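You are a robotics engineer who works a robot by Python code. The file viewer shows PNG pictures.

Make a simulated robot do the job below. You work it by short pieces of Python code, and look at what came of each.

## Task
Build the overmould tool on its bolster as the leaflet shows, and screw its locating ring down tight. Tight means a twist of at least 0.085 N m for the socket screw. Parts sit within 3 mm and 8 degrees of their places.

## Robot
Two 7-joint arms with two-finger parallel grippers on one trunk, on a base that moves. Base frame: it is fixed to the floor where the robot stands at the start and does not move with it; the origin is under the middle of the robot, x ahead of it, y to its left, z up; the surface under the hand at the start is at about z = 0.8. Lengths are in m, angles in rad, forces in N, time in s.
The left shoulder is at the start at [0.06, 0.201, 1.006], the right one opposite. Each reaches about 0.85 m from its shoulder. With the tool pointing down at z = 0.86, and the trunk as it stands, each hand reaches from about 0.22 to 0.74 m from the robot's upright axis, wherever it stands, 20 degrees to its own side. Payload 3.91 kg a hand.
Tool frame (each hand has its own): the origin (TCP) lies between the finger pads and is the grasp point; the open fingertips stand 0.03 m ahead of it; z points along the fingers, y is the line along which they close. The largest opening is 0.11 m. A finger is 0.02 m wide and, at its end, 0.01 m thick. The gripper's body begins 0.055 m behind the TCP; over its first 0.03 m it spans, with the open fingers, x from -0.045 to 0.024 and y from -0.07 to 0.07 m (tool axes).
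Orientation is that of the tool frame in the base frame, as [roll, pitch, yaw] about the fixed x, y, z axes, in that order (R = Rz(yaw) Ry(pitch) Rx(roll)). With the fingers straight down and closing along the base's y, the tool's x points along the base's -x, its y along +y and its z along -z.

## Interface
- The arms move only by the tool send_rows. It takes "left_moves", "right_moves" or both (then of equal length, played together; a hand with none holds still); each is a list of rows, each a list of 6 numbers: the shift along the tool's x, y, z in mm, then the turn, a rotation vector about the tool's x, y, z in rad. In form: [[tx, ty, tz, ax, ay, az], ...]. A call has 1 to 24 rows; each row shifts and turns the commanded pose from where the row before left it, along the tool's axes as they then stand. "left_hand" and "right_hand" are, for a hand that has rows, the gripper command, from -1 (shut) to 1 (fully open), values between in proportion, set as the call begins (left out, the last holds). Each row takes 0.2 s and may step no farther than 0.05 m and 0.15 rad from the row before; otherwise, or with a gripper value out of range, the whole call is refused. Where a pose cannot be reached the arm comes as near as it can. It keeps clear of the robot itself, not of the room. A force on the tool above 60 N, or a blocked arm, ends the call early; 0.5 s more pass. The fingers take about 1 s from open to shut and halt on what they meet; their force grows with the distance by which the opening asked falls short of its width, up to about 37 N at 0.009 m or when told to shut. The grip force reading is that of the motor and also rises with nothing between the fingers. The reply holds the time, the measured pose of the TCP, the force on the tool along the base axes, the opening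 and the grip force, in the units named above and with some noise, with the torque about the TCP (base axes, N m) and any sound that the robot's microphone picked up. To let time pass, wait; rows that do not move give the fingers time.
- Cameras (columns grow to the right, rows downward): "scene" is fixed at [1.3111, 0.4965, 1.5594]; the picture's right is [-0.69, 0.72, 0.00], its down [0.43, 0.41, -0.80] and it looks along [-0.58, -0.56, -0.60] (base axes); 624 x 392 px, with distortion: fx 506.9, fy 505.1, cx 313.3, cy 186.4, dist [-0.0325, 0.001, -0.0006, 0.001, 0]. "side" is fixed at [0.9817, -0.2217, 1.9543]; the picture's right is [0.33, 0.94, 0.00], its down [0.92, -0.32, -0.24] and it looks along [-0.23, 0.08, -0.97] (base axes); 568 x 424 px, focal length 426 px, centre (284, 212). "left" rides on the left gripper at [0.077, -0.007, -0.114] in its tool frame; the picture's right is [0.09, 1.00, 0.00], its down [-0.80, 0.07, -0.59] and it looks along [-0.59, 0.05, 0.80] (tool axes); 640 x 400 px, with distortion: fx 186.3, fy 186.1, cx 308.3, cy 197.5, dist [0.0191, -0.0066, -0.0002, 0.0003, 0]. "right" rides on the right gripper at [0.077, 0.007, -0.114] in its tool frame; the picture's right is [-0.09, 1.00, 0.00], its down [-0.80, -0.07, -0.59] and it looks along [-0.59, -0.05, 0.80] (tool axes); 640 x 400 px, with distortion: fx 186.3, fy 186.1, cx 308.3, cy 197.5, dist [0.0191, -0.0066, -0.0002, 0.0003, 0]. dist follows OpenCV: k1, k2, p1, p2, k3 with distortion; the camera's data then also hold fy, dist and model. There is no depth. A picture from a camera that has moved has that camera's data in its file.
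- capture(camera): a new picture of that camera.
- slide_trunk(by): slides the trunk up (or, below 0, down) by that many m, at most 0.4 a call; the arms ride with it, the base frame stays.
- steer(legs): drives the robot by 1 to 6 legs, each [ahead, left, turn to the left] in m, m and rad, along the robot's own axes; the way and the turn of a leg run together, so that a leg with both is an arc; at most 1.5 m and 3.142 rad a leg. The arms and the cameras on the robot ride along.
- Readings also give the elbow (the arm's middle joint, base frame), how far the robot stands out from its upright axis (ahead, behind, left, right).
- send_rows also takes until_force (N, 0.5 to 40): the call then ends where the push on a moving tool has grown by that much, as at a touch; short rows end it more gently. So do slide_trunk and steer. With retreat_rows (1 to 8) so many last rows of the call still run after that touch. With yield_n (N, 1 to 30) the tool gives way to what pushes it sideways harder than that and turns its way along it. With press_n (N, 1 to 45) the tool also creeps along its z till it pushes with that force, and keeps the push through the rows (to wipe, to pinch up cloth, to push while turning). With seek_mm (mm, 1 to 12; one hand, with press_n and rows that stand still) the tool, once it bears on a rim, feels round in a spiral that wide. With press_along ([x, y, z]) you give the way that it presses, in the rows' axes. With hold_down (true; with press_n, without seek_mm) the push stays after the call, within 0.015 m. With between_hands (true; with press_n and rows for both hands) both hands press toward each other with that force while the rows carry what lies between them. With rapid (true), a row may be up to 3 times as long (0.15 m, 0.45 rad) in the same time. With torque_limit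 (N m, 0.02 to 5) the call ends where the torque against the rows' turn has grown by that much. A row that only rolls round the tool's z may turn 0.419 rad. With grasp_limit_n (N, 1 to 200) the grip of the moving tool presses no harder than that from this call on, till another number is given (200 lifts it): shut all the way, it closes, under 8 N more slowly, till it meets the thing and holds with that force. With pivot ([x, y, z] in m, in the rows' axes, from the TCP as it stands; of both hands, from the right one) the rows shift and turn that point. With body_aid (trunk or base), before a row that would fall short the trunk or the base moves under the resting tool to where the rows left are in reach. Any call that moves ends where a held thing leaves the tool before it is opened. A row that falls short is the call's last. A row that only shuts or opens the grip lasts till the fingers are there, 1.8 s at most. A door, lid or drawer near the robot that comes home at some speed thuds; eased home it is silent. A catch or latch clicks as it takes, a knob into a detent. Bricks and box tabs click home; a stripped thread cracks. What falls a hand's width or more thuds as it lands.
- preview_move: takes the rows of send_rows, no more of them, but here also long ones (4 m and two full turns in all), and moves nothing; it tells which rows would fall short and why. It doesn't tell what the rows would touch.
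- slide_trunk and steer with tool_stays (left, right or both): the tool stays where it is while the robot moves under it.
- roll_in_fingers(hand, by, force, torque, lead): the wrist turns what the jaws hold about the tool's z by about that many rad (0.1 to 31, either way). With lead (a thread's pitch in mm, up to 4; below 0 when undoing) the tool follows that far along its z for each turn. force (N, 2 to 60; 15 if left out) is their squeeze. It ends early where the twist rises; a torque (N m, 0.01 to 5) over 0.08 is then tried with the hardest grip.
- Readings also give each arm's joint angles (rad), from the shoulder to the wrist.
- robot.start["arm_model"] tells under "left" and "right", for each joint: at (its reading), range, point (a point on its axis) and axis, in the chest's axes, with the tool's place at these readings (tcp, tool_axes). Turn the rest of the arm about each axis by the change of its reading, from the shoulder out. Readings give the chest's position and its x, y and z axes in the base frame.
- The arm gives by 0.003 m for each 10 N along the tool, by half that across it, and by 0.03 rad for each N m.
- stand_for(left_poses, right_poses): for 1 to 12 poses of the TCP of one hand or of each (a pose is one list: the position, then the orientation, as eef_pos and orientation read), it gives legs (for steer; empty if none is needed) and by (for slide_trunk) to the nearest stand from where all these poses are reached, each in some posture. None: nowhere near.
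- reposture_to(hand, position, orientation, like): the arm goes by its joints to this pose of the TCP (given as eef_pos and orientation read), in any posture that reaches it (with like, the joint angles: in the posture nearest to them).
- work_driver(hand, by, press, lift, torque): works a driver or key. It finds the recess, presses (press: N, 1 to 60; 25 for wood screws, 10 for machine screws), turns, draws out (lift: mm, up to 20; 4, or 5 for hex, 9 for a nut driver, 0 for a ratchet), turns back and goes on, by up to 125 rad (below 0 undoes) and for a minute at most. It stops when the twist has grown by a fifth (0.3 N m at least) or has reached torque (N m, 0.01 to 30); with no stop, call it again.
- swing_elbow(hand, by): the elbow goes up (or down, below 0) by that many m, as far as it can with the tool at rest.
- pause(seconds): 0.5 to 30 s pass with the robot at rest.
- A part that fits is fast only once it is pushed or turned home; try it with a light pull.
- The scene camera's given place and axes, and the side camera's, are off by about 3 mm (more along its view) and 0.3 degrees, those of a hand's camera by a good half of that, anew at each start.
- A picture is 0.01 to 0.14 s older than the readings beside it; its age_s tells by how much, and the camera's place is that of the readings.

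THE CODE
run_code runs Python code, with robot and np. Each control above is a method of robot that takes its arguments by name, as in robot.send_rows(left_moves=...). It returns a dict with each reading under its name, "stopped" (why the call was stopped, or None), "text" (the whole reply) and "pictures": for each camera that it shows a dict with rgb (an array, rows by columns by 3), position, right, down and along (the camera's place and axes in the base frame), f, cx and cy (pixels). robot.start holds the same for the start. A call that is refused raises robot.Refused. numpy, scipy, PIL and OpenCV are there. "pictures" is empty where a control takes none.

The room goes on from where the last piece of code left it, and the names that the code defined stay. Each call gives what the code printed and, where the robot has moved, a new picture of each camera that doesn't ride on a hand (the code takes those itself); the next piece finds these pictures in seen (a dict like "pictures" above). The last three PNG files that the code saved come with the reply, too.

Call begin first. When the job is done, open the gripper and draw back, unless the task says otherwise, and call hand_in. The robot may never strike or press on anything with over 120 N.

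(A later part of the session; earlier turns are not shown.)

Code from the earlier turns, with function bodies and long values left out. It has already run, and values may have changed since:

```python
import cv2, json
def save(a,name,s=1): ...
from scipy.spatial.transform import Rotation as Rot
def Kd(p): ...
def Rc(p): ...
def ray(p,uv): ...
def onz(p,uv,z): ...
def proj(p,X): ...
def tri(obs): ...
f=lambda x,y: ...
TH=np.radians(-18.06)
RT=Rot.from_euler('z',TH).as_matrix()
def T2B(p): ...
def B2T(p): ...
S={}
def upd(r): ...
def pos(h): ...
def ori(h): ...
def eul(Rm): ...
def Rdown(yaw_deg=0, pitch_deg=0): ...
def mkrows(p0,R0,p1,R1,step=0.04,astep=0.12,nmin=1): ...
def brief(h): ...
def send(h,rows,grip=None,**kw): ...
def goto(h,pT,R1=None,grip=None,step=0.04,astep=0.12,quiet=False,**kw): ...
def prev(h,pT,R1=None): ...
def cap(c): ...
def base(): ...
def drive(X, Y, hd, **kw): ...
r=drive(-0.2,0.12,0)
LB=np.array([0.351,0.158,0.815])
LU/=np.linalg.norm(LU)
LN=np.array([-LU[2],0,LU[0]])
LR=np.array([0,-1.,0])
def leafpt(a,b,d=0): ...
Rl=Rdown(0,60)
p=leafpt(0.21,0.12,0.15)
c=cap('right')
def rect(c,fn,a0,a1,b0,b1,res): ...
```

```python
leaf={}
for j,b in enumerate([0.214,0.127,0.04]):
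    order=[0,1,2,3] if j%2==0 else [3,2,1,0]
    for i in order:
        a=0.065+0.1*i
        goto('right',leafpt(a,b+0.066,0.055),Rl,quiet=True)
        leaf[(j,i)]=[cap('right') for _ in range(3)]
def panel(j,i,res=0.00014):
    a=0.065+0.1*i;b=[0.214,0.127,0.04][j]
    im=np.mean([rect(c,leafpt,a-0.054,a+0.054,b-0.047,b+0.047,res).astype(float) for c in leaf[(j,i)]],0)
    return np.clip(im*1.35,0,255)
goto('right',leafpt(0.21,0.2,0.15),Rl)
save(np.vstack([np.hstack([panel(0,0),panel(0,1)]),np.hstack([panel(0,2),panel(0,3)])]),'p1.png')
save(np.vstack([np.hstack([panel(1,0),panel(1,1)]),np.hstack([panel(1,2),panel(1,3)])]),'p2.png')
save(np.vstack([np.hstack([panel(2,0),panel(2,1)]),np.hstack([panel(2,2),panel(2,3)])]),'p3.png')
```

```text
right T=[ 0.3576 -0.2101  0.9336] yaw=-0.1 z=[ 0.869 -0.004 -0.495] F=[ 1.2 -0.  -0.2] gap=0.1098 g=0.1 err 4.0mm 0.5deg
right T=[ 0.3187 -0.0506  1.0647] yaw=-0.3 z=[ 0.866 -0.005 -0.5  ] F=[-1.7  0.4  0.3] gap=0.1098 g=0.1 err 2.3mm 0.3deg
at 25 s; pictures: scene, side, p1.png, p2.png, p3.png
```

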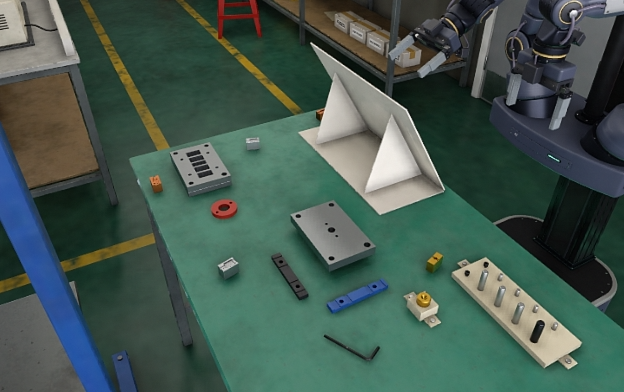

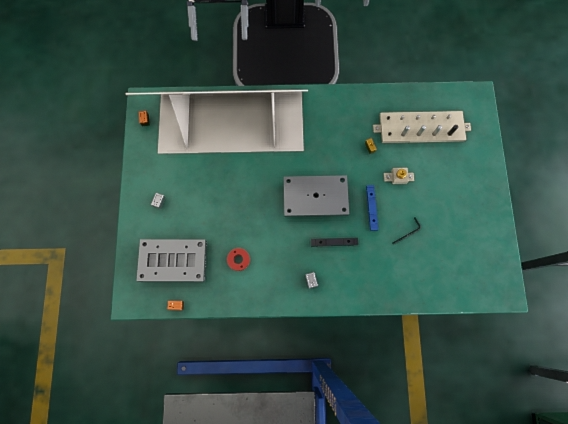

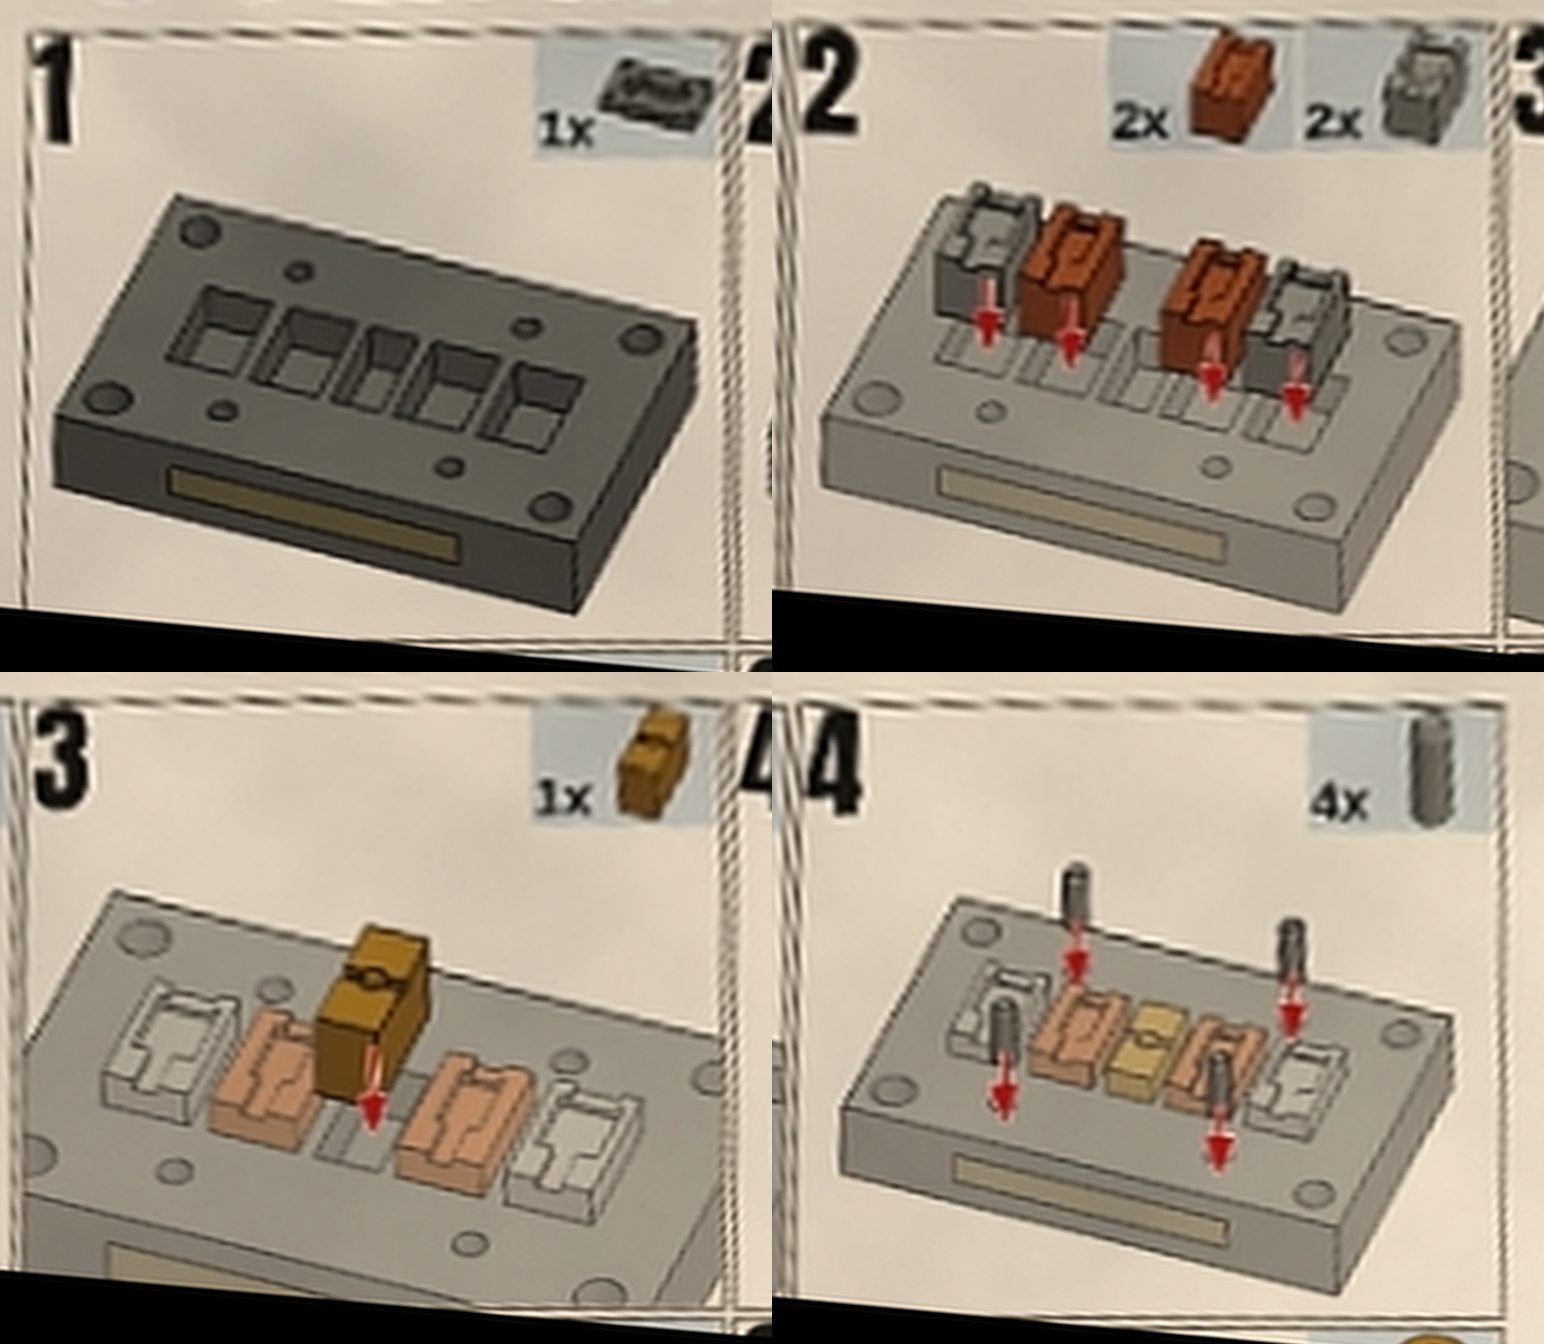

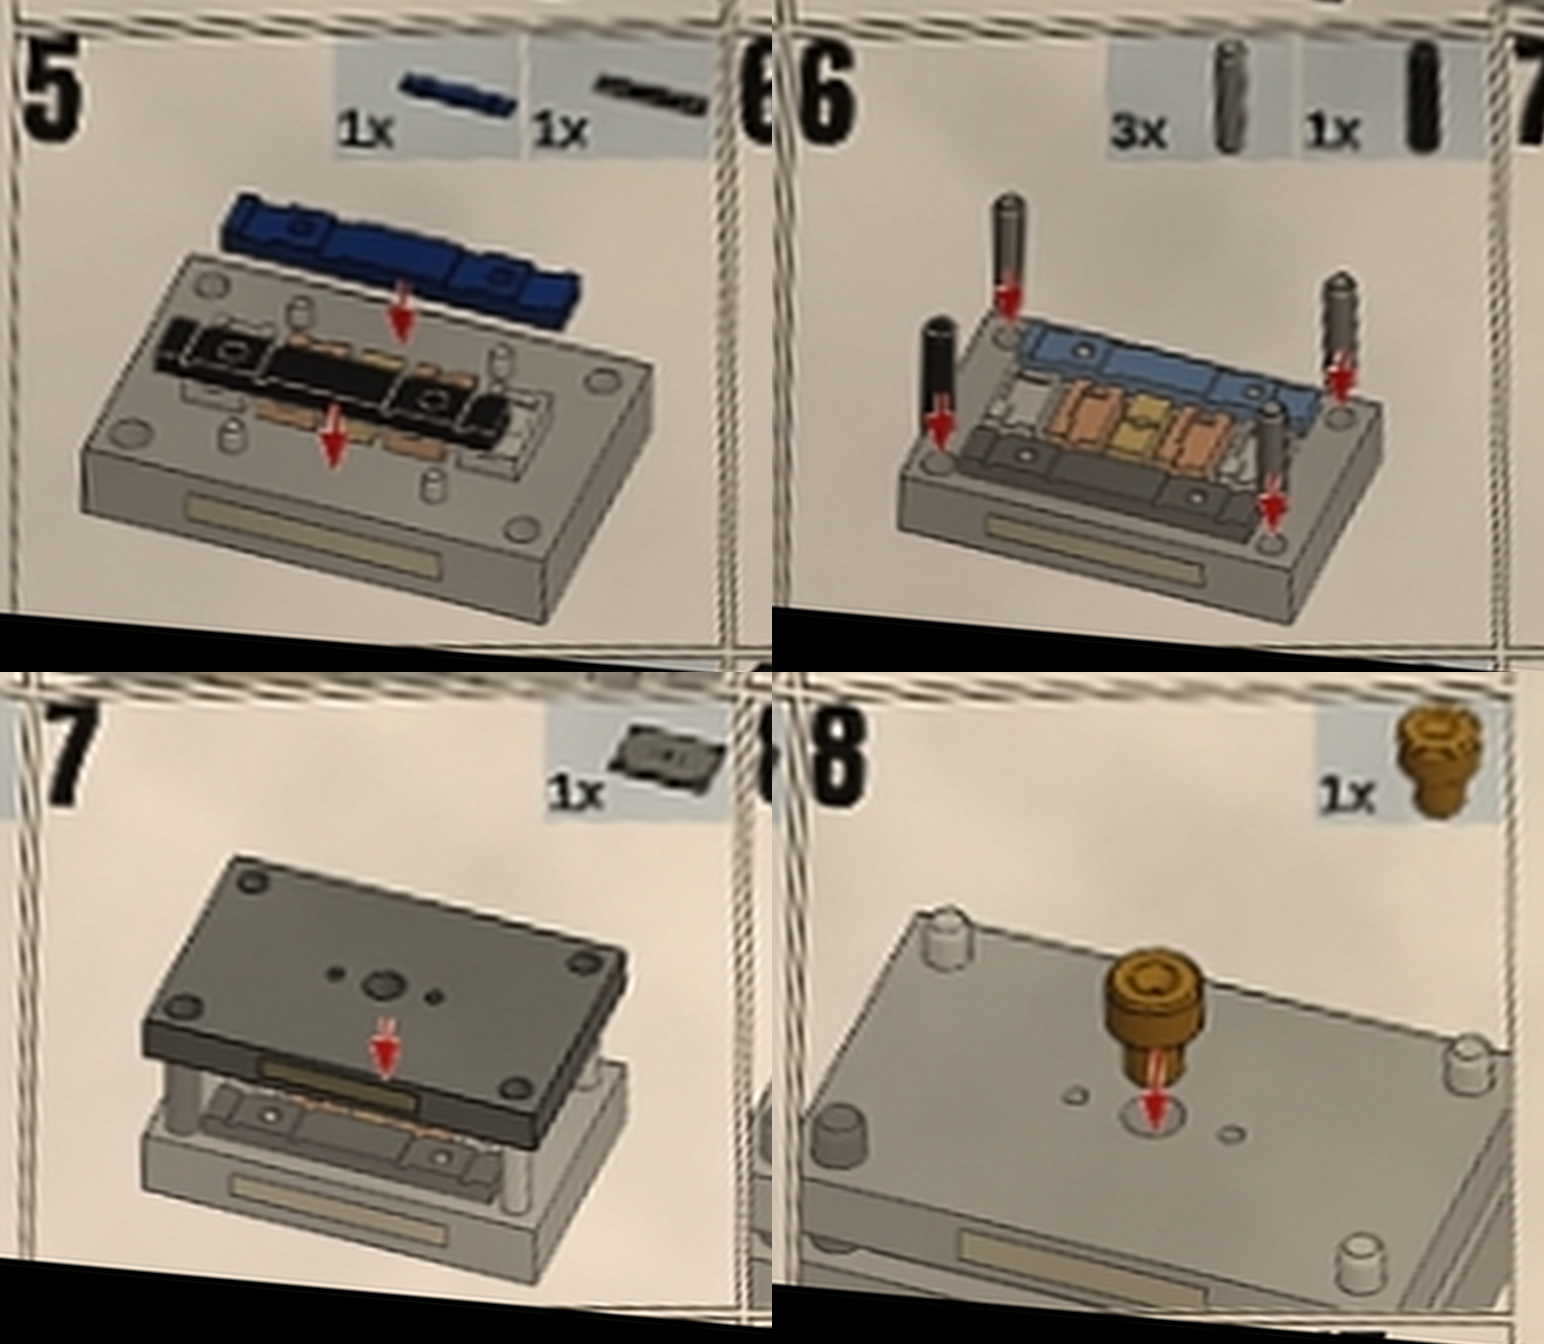

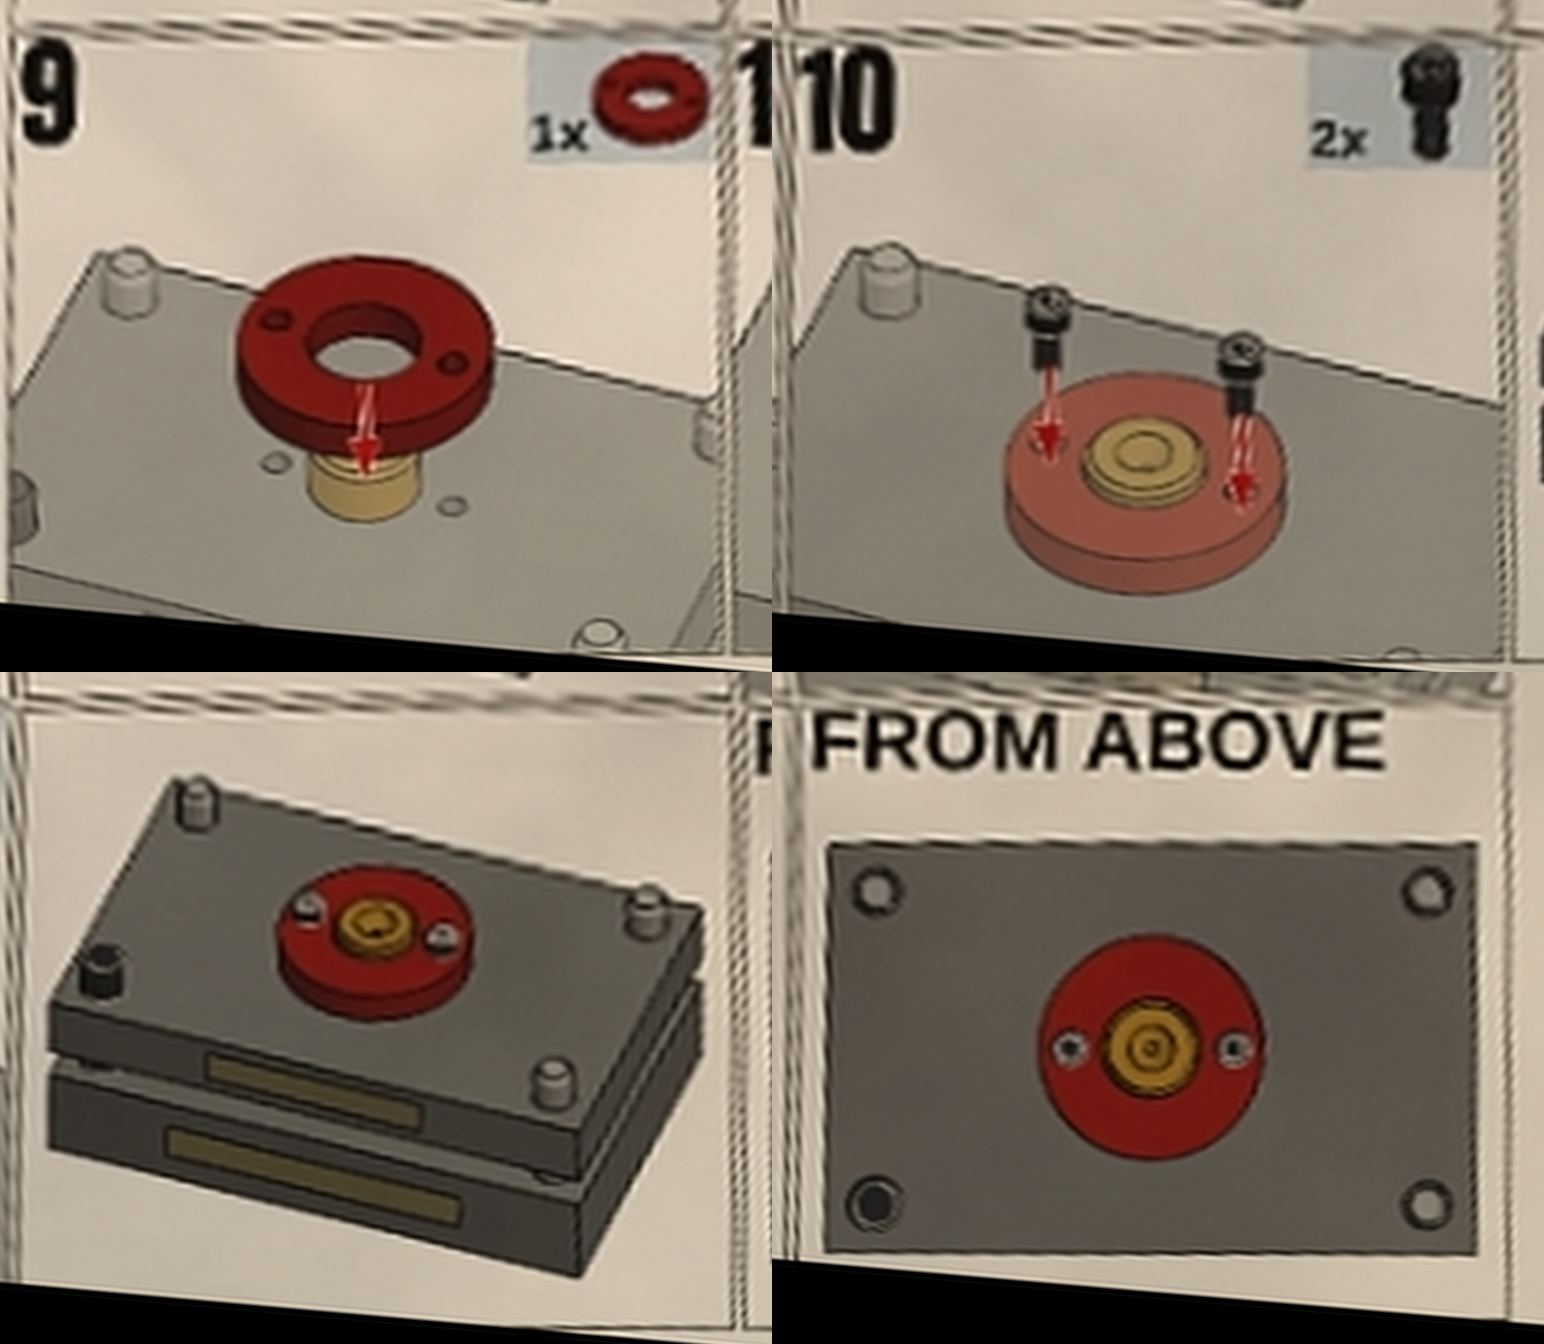

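```python
import pickle
pickle.dump(leaf,open('leaf.pkl','wb'))
goto('right',[0.2,-0.08,1.15],Rdown(0))
goto('left',[0.2,0.30,1.15],Rdown(0))
drive(-0.2,0.42,0)
drive(0.03,0.42,0)
a=0.265;b=0.214
save(np.clip(np.mean([rect(c,leafpt,a-0.05,a+0.05,b-0.035,b+0.02,0.00007).astype(float) for c in leaf[(0,2)]],0)*1.3,0,255),'p1.png')
```

```text
right T=[ 0.1985 -0.081   1.1516] yaw=0.2 z=[-0.003  0.007 -1.   ] F=[-0.1 -0.1 -0.1] gap=0.1098 g=0.1 err 2.4mm 0.5deg
left T=[0.199  0.2992 1.1529] yaw=0.0 z=[-0.001 -0.001 -1.   ] F=[ 0.   0.3 -0.3] gap=0.11 g=0.2 err 3.1mm 0.1deg
base [-0.2002  0.4279  0.241 ] stopped None out [0.444, 0.287, 0.368, 0.288]
base [0.0304 0.4176 0.0691] stopped None out [0.444, 0.287, 0.368, 0.288]
at 34 s; pictures: scene, side, p1.png
```

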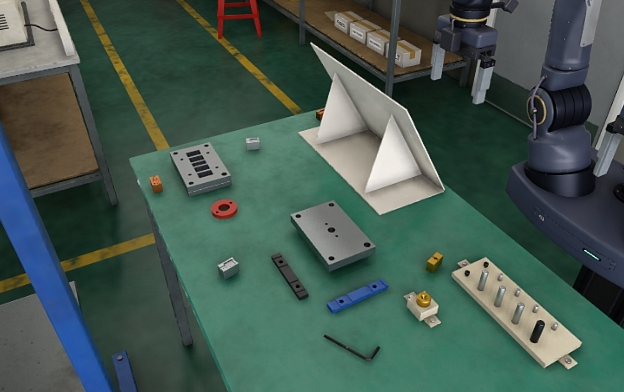

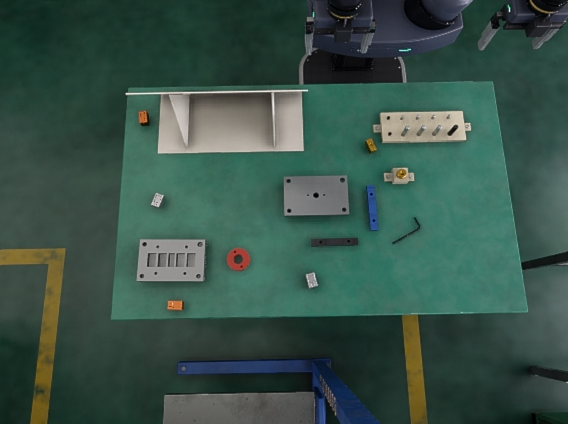

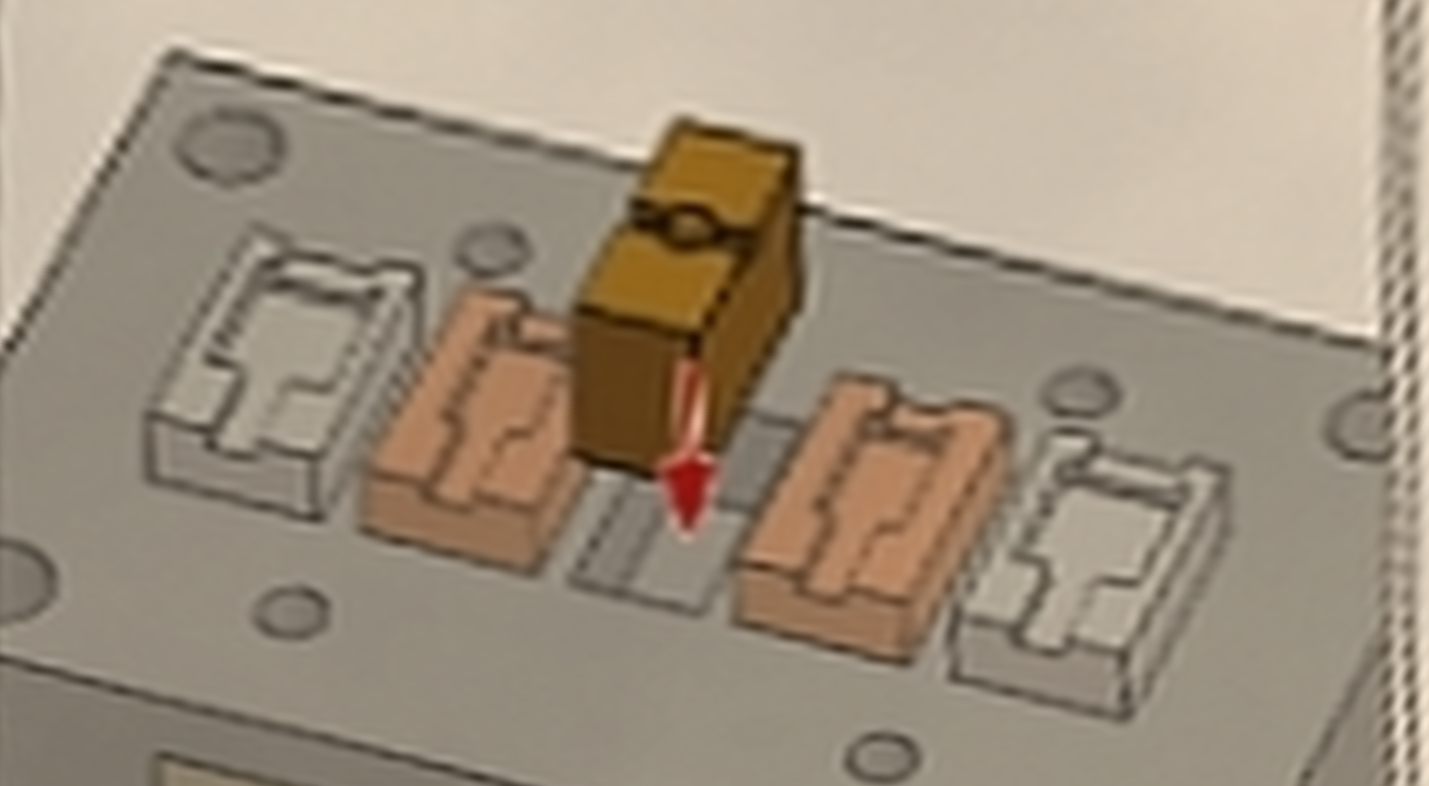

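```python
print(B2T(onz(seen['side'],(415,54),0.85)), B2T(onz(seen['side'],(415,54),0.8)))
print(B2T(tri([(seen['side'],(405,50)),(seen['scene'],(589,256))])[0]))
r=upd(robot.slide_trunk(by=0.1)); print(r['stopped'],S['chest position'],S['trunk travel left (down, up)'])
goto('left',[0.5,0.51,1.15],Rdown(0))
goto('left',[0.5,0.51,0.95],Rdown(0))
c=cap('left')
def top(c,X0,X1,Y0,Y1,z,res=0.0002,grid=0.01,gain=1.0,marks=()):
    # picture: up=+X, left=+Y
    fn=lambda a,b: np.c_[b,-a,np.full_like(a,z)]
    cs=c if isinstance(c,list) else [c]
    im=np.clip(np.mean([rect(k,fn,-Y1,-Y0,X0,X1,res).astype(float) for k in cs],0)*gain,0,255).astype(np.uint8).copy()
    if grid:
        for x in np.arange(np.ceil(X0/grid)*grid,X1,grid):
            v=int(round((X1-x)/res)); cv2.line(im,(0,v),(8,v),(255,255,0),1); cv2.putText(im,f'{x*1000:.0f}',(10,v+4),0,0.4,(255,255,0),1)
        for y in np.arange(np.ceil(Y0/grid)*grid,Y1,grid):
            u=int(round((Y1-y)/res)); cv2.line(im,(u,0),(u,8),(255,255,0),1); cv2.putText(im,f'{y*1000:.0f}',(u-12,20),0,0.4,(255,255,0),1)
    for m in marks:
        u=(Y1-m[1])/res; v=(X1-m[0])/res
        if len(m)==3: cv2.circle(im,(int(u*16),int(v*16)),int(m[2]/res*16),(255,0,255),1,cv2.LINE_AA,4)
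        else: cv2.drawMarker(im,(int(round(u)),int(round(v))),(255,0,255),0,9)
    return im
save(c['rgb'][::-1,::-1],'l.png',2)
save(top(c,0.39,0.56,0.33,0.66,0.825,0.00022),'t.png')
```

```text
[0.2566 0.4938 0.85  ] [0.2228 0.512  0.8   ]
[0.2174 0.4778 0.8083]
None [0.1608, 0.3885, 1.1055] [-0.55, 0.04]
left T=[0.4988 0.5065 1.1474] yaw=0.1 z=[-0.001 -0.001 -1.   ] F=[ 0.4 -1.3 -0.2] gap=0.11 g=0.0 err 4.6mm 0.2deg
left T=[0.5003 0.5131 0.9523] yaw=-0.1 z=[-0.002 -0.001 -1.   ] F=[-0.7  0.3  0. ] gap=0.11 g=0.0 err 3.8mm 0.2deg
at 38 s; pictures: scene, side, l.png, t.png
```

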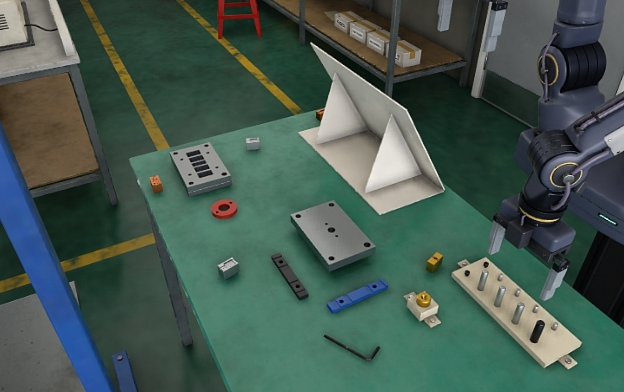

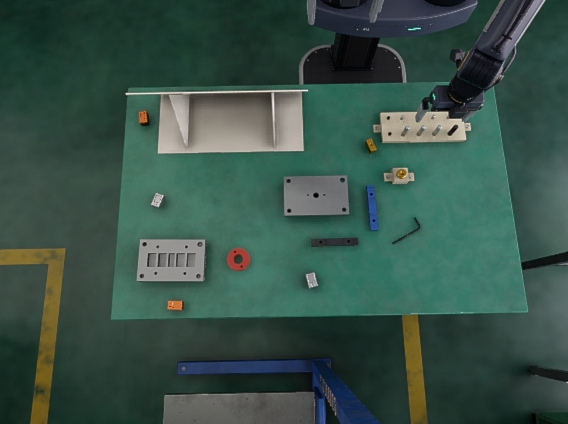

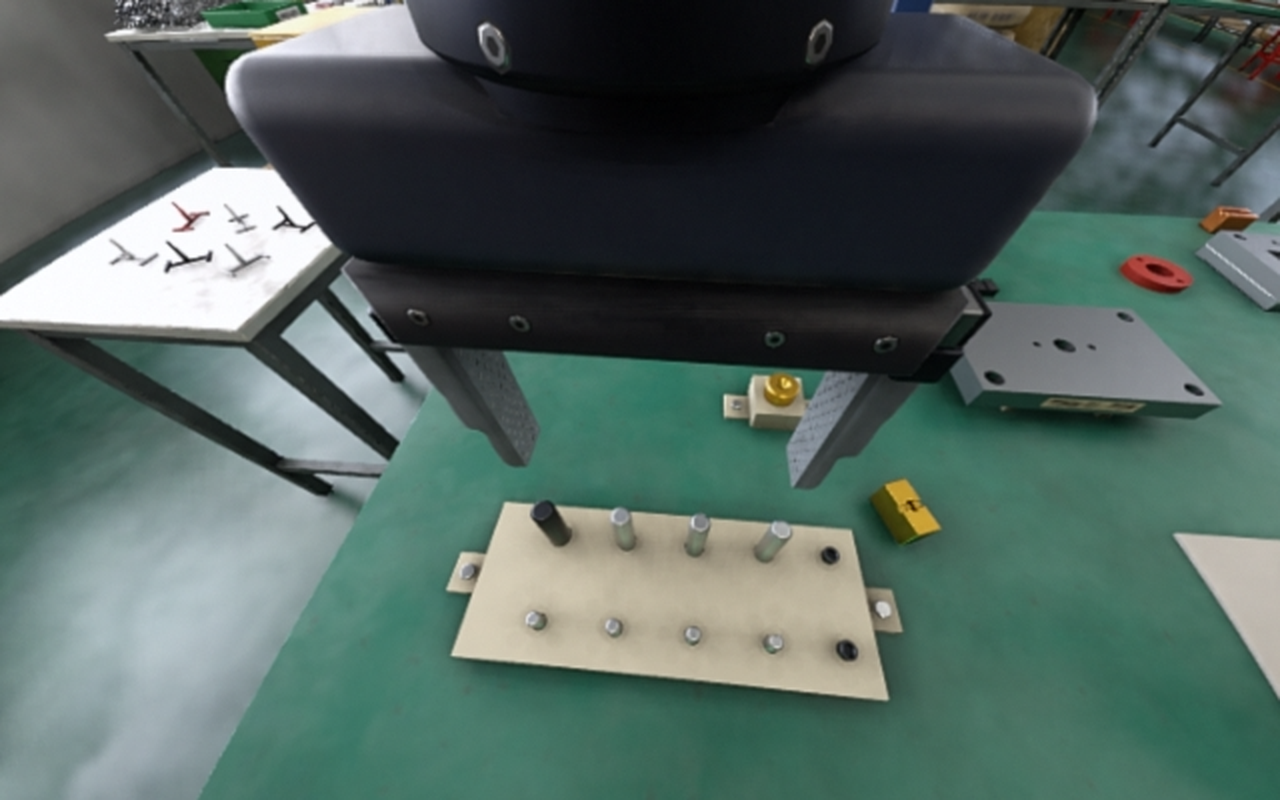

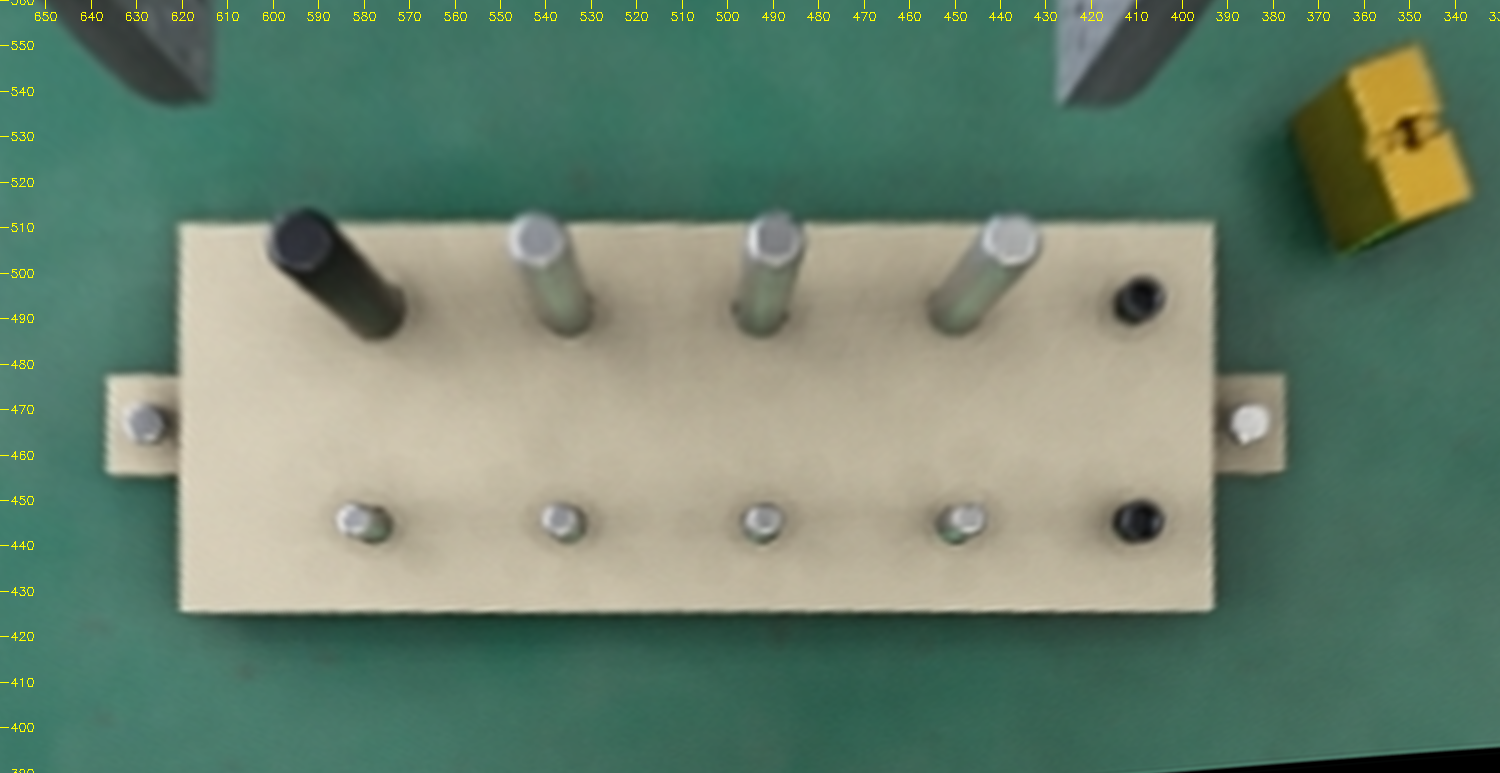

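```python
print(B2T(pos('left')))
for i in range(2):
    upd(robot.pause(seconds=0.5)); print('pause',B2T(pos('left')),S['left_orientation'],S['chest position'])
for i in range(3):
    r=send('left',[[0,0,0,0,0,0]]); print('zero',B2T(pos('left')),S['left_orientation'],S['t'])
for d in [10,-10,1,1,1,-3]:
    r=send('left',[[0,d,0,0,0,0]]); print('y',d,B2T(pos('left')),S['left_orientation'],S['t'])
for d in [-40,40]:
    r=send('left',[[0,0,d,0,0,0]]*2); print('z',d,B2T(pos('left')),S['left_orientation'],S['t'])
    upd(robot.pause(seconds=0.5)); print('pause',B2T(pos('left')),S['left_orientation'],S['chest position'])
```

```text
[0.5003 0.5131 0.9523]
pause [0.4998 0.5109 0.9506] [-3.141, -0.001, 2.824] [0.1611, 0.388, 1.1055]
pause [0.4998 0.5109 0.9508] [-3.141, -0.001, 2.822] [0.1611, 0.388, 1.1055]
zero [0.5017 0.5138 0.9522] [-3.141, -0.002, 2.822] 40.3
zero [0.5018 0.5138 0.9523] [-3.141, -0.001, 2.822] 40.6
zero [0.5017 0.5138 0.9522] [-3.141, -0.001, 2.822] 40.9
y 10 [0.5003 0.5228 0.9517] [-3.141, -0.001, 2.824] 41.5
y -10 [0.5005 0.5136 0.9517] [3.14, -0.002, 2.824] 42.1
y 1 [0.5019 0.5143 0.952 ] [-3.141, -0.001, 2.822] 42.5
y 1 [0.5018 0.5158 0.9526] [-3.141, -0.001, 2.822] 43.0
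y 1 [0.5018 0.5155 0.9522] [-3.141, -0.001, 2.822] 43.5
y -3 [0.5004 0.5151 0.9528] [-3.141, -0.001, 2.824] 44.0
z -40 [0.5012 0.5151 1.0322] [-3.141, -0.001, 2.822] 44.9
pause [0.5013 0.5154 1.0324] [-3.141, -0.001, 2.824] [0.1612, 0.3884, 1.1064]
z 40 [0.5015 0.5141 0.9515] [-3.141, -0.002, 2.824] 46.2
pause [0.5017 0.5145 0.9516] [-3.141, -0.002, 2.822] [0.1612, 0.3883, 1.1064]
at 47 s; pictures: scene, side
```

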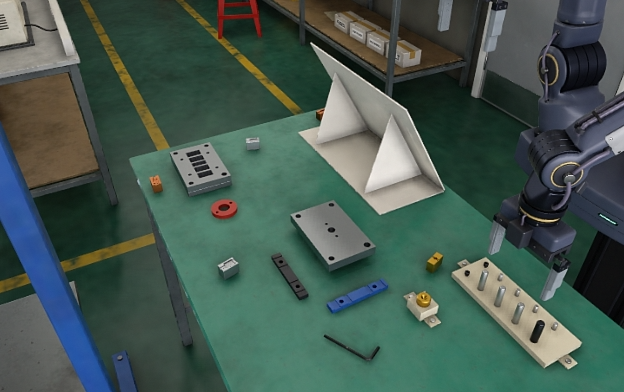

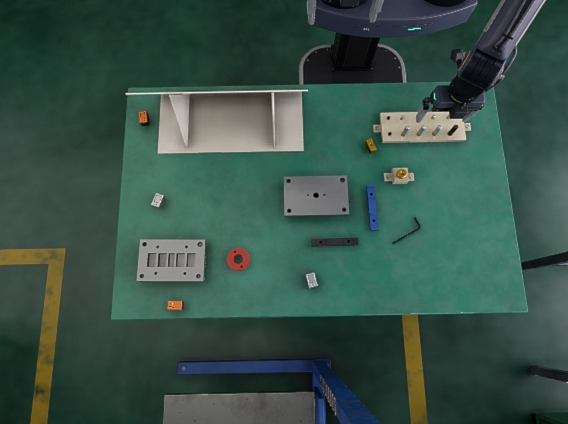

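```python
h='left'
p0=B2T(pos(h))
for ax,sg in [(1,1),(1,-1),(0,1),(0,-1)]:
    out=[]
    for i in range(8):
        row=[0]*6; row[ax]=0.5*sg
        send(h,[row]); out.append(((B2T(pos(h))-p0)*1000).round(1))
    print(ax,sg,' '.join(str(o) for o in out))
print(r['text'])
```

```text
1 1 [ 0.2  0.2 -0.5] [0.5 0.1 0.6] [0.6 0.1 0.7] [0.7 0.3 0.2] [0.1 0.8 0.6] [1.4 2.7 0.3] [ 1.7  3.  -0.2] [ 0.4  3.1 -0.4]
1 -1 [ 0.7  3.3 -0.9] [ 0.6  3.3 -0.8] [-1.1  2.8  0.9] [-0.6  1.6  1.1] [-0.6  2.   1.4] [0.7 0.3 0.2] [0.6 0.3 0.2] [ 1.5 -1.1 -0.1]
0 1 [ 1.5 -1.1 -0.2] [-0.3 -0.9  0. ] [-0.3 -0.9  0.1] [-0.9  0.   0. ] [-1.2 -0.1 -1.2] [-1.3 -0.1 -1.3] [-2.6 -0.1  0.3] [-2.8 -0.3  0.4]
0 -1 [-2.6 -0.  -0.1] [-3.3  0.3  0.4] [-1.6 -1.2 -0.1] [-1.6 -1.3 -0.2] [-1.6 -1.3 -0.3] [-0.2  0.3 -1.2] [-0.2  0.5 -0.9] [-0.1  0.4 -0.9]
t: 46.2
left_eef_pos: [0.6362, 0.3333, 0.9515]
left_orientation: [-3.141, -0.002, 2.824]
left_force: [0.5, 0.0, 0.2]
left_ft_torque: [0.0, -0.01, 0.0]
left_finger_gap: 0.11
left_grasp_force: 0.1
left_joint angles: [-0.367, 0.737, -0.112, 1.709, -0.356, 0.831, 0.529]
left_elbow: [0.4818, 0.5041, 1.3706]
right_eef_pos: [0.4732, 0.0747, 1.2517]
right_orientation: [3.136, -0.001, 2.838]
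right_force: [-0.6, 0.0, 0.4]
right_ft_torque: [0.0, -0.02, 0.02]
right_finger_gap: 0.1098
right_grasp_force: 0.1
right_joint angles: [-1.319, 0.274, -1.243, 1.461, -0.084, 1.62, 0.075]
right_elbow: [0.169, 0.1459, 1.4423]
left joints allow a turn about the tool's z of: [4.014, -3.491]
trunk travel left (down, up): [-0.55, 0.04]
robot x, y, heading: [0.1583, 0.3876, -0.314]
stands out: [0.528, 0.287, 0.292, 0.288]
chest position: [0.1612, 0.3883, 1.1065]
chest axes: [[0.952, -0.306, -0.0017], [0.306, 0.952, 0.0002], [0.0016, -0.0008, 1.0]]
at 60 s; pictures: scene, side
```

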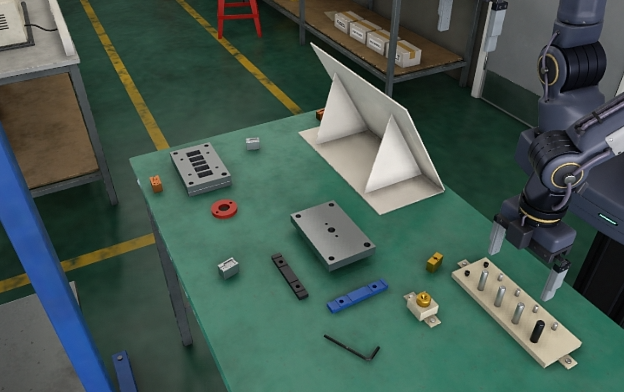

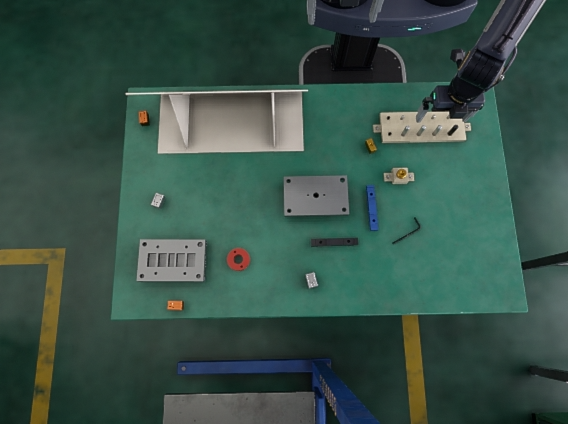

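```python
CMD={}
def sync(h): CMD[h]=(pos(h),ori(h))
def send(h,rows,grip=None,**kw):
    a={h+'_moves':rows}
    if grip is not None: a[h+'_hand']=grip
    r=upd(robot.send_rows(**a,**kw))
    if h not in CMD or r['stopped'] or any(k in kw for k in('press_n','yield_n','pivot')): sync(h)
    else:
        p,Rm=CMD[h]
        for w in rows:
            p=p+Rm@np.array(w[:3])/1000; Rm=Rm@Rot.from_rotvec(w[3:]).as_matrix()
        CMD[h]=(p,Rm)
    if r['stopped']: print('STOPPED:',r['stopped'])
    return r
def goto(h,pT,R1=None,grip=None,step=0.04,astep=0.12,quiet=False,**kw):
    if h not in CMD or np.linalg.norm(CMD[h][0]-pos(h))>0.005 or np.linalg.norm(Rot.from_matrix(CMD[h][1].T@ori(h)).as_rotvec())>0.03: sync(h)
    p0,R0=CMD[h]; p1=T2B(pT); R1=R0 if R1 is None else R1
    rows=mkrows(p0,R0,p1,R1,step,astep)
    for i in range(0,len(rows),24):
        r=send(h,rows[i:i+24],grip if i==0 else None,**kw)
        if r['stopped']: break
    e=np.linalg.norm(pos(h)-p1); ea=np.linalg.norm(Rot.from_matrix(ori(h).T@R1).as_rotvec())
    if not quiet or e>0.005 or ea>0.03: print(brief(h),f'err {e*1000:.1f}mm {np.degrees(ea):.1f}deg')
    return r
def rawcap(h,n=3):
    cs=[robot.capture(camera=h)['pictures'][h] for _ in range(n)]
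    c=dict(cs[-1]); c['rgb']=np.mean([k['rgb'] for k in cs],0).round().astype(np.uint8)
    for k in('position','right','down','along'): c[k]=np.mean([q[k] for q in cs],0)
    c['hand']=h; c['spread']=np.ptp([q['position'] for q in cs],axis=0); c['gap']=S.get(h+'_finger_gap')
    return c
def still(h,n=2): return send(h,[[0]*6]*n)
sync('left');sync('right')
calL=[]
for p,yw,pt in [((0.5,0.51,0.94),0,0),((0.47,0.47,0.94),-45,0),((0.47,0.47,0.94),-90,0),((0.47,0.50,1.02),-90,0),((0.44,0.48,0.94),-135,0),((0.5,0.5,1.02),0,0),((0.48,0.52,0.94),45,0),((0.47,0.54,0.94),90,0),((0.52,0.5,0.95),0,-15),((0.46,0.5,0.95),0,15)]:
    goto('left',p,Rdown(yw,pt),quiet=True); still('left')
    calL.append(rawcap('left')); print(yw,pt,B2T(pos('left'))-p,calL[-1]['spread'],S['left_joint angles'])
save(np.vstack([np.hstack([top(c,0.41,0.53,0.37,0.64,0.825,0.0004,0.02) for c in calL[i:i+2]]) for i in range(0,10,2)]),'t.png')
```

```text
0 0 [-0.0006  0.0005  0.0008] [0. 0. 0.] [-0.37, 0.761, -0.117, 1.719, -0.36, 0.799, 0.543]
-45 0 [ 0.0004 -0.0013 -0.0002] [0. 0. 0.] [-0.346, 0.77, 0.068, 1.778, -0.525, 0.81, 0.014]
-90 0 [ 0.0002 -0.0005  0.0008] [0. 0. 0.] [-0.213, 0.78, 0.244, 1.78, -0.67, 0.866, -0.661]
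-90 0 [-0.0002 -0.0018  0.0014] [0. 0. 0.] [-0.164, 0.586, 0.311, 1.756, -0.567, 1.058, -0.792]
-135 0 [-0.0006 -0.001   0.0013] [0. 0. 0.] [-0.084, 0.747, 0.415, 1.902, -0.813, 0.885, -1.309]
0 0 [ 0.0004 -0.0002  0.0003] [0. 0. 0.] [-0.41, 0.63, -0.059, 1.642, -0.346, 1.023, 0.56]
45 0 [-0.0015  0.001   0.0011] [0. 0. 0.] [-0.49, 0.728, -0.283, 1.806, -0.23, 0.737, 1.229]
90 0 [0.0002 0.0003 0.0013] [0. 0. 0.] [-0.597, 0.724, -0.476, 1.861, -0.054, 0.693, 1.826]
0 -15 [0.0002 0.0001 0.001 ] [0. 0. 0.] [-0.264, 0.908, -0.003, 1.395, -0.271, 1.204, 0.45]
0 15 [ 0.0006 -0.0007  0.0021] [0. 0. 0.] [-0.625, 0.637, -0.283, 2.04, -0.634, 0.44, 0.927]
at 84 s; pictures: scene, side, t.png
```

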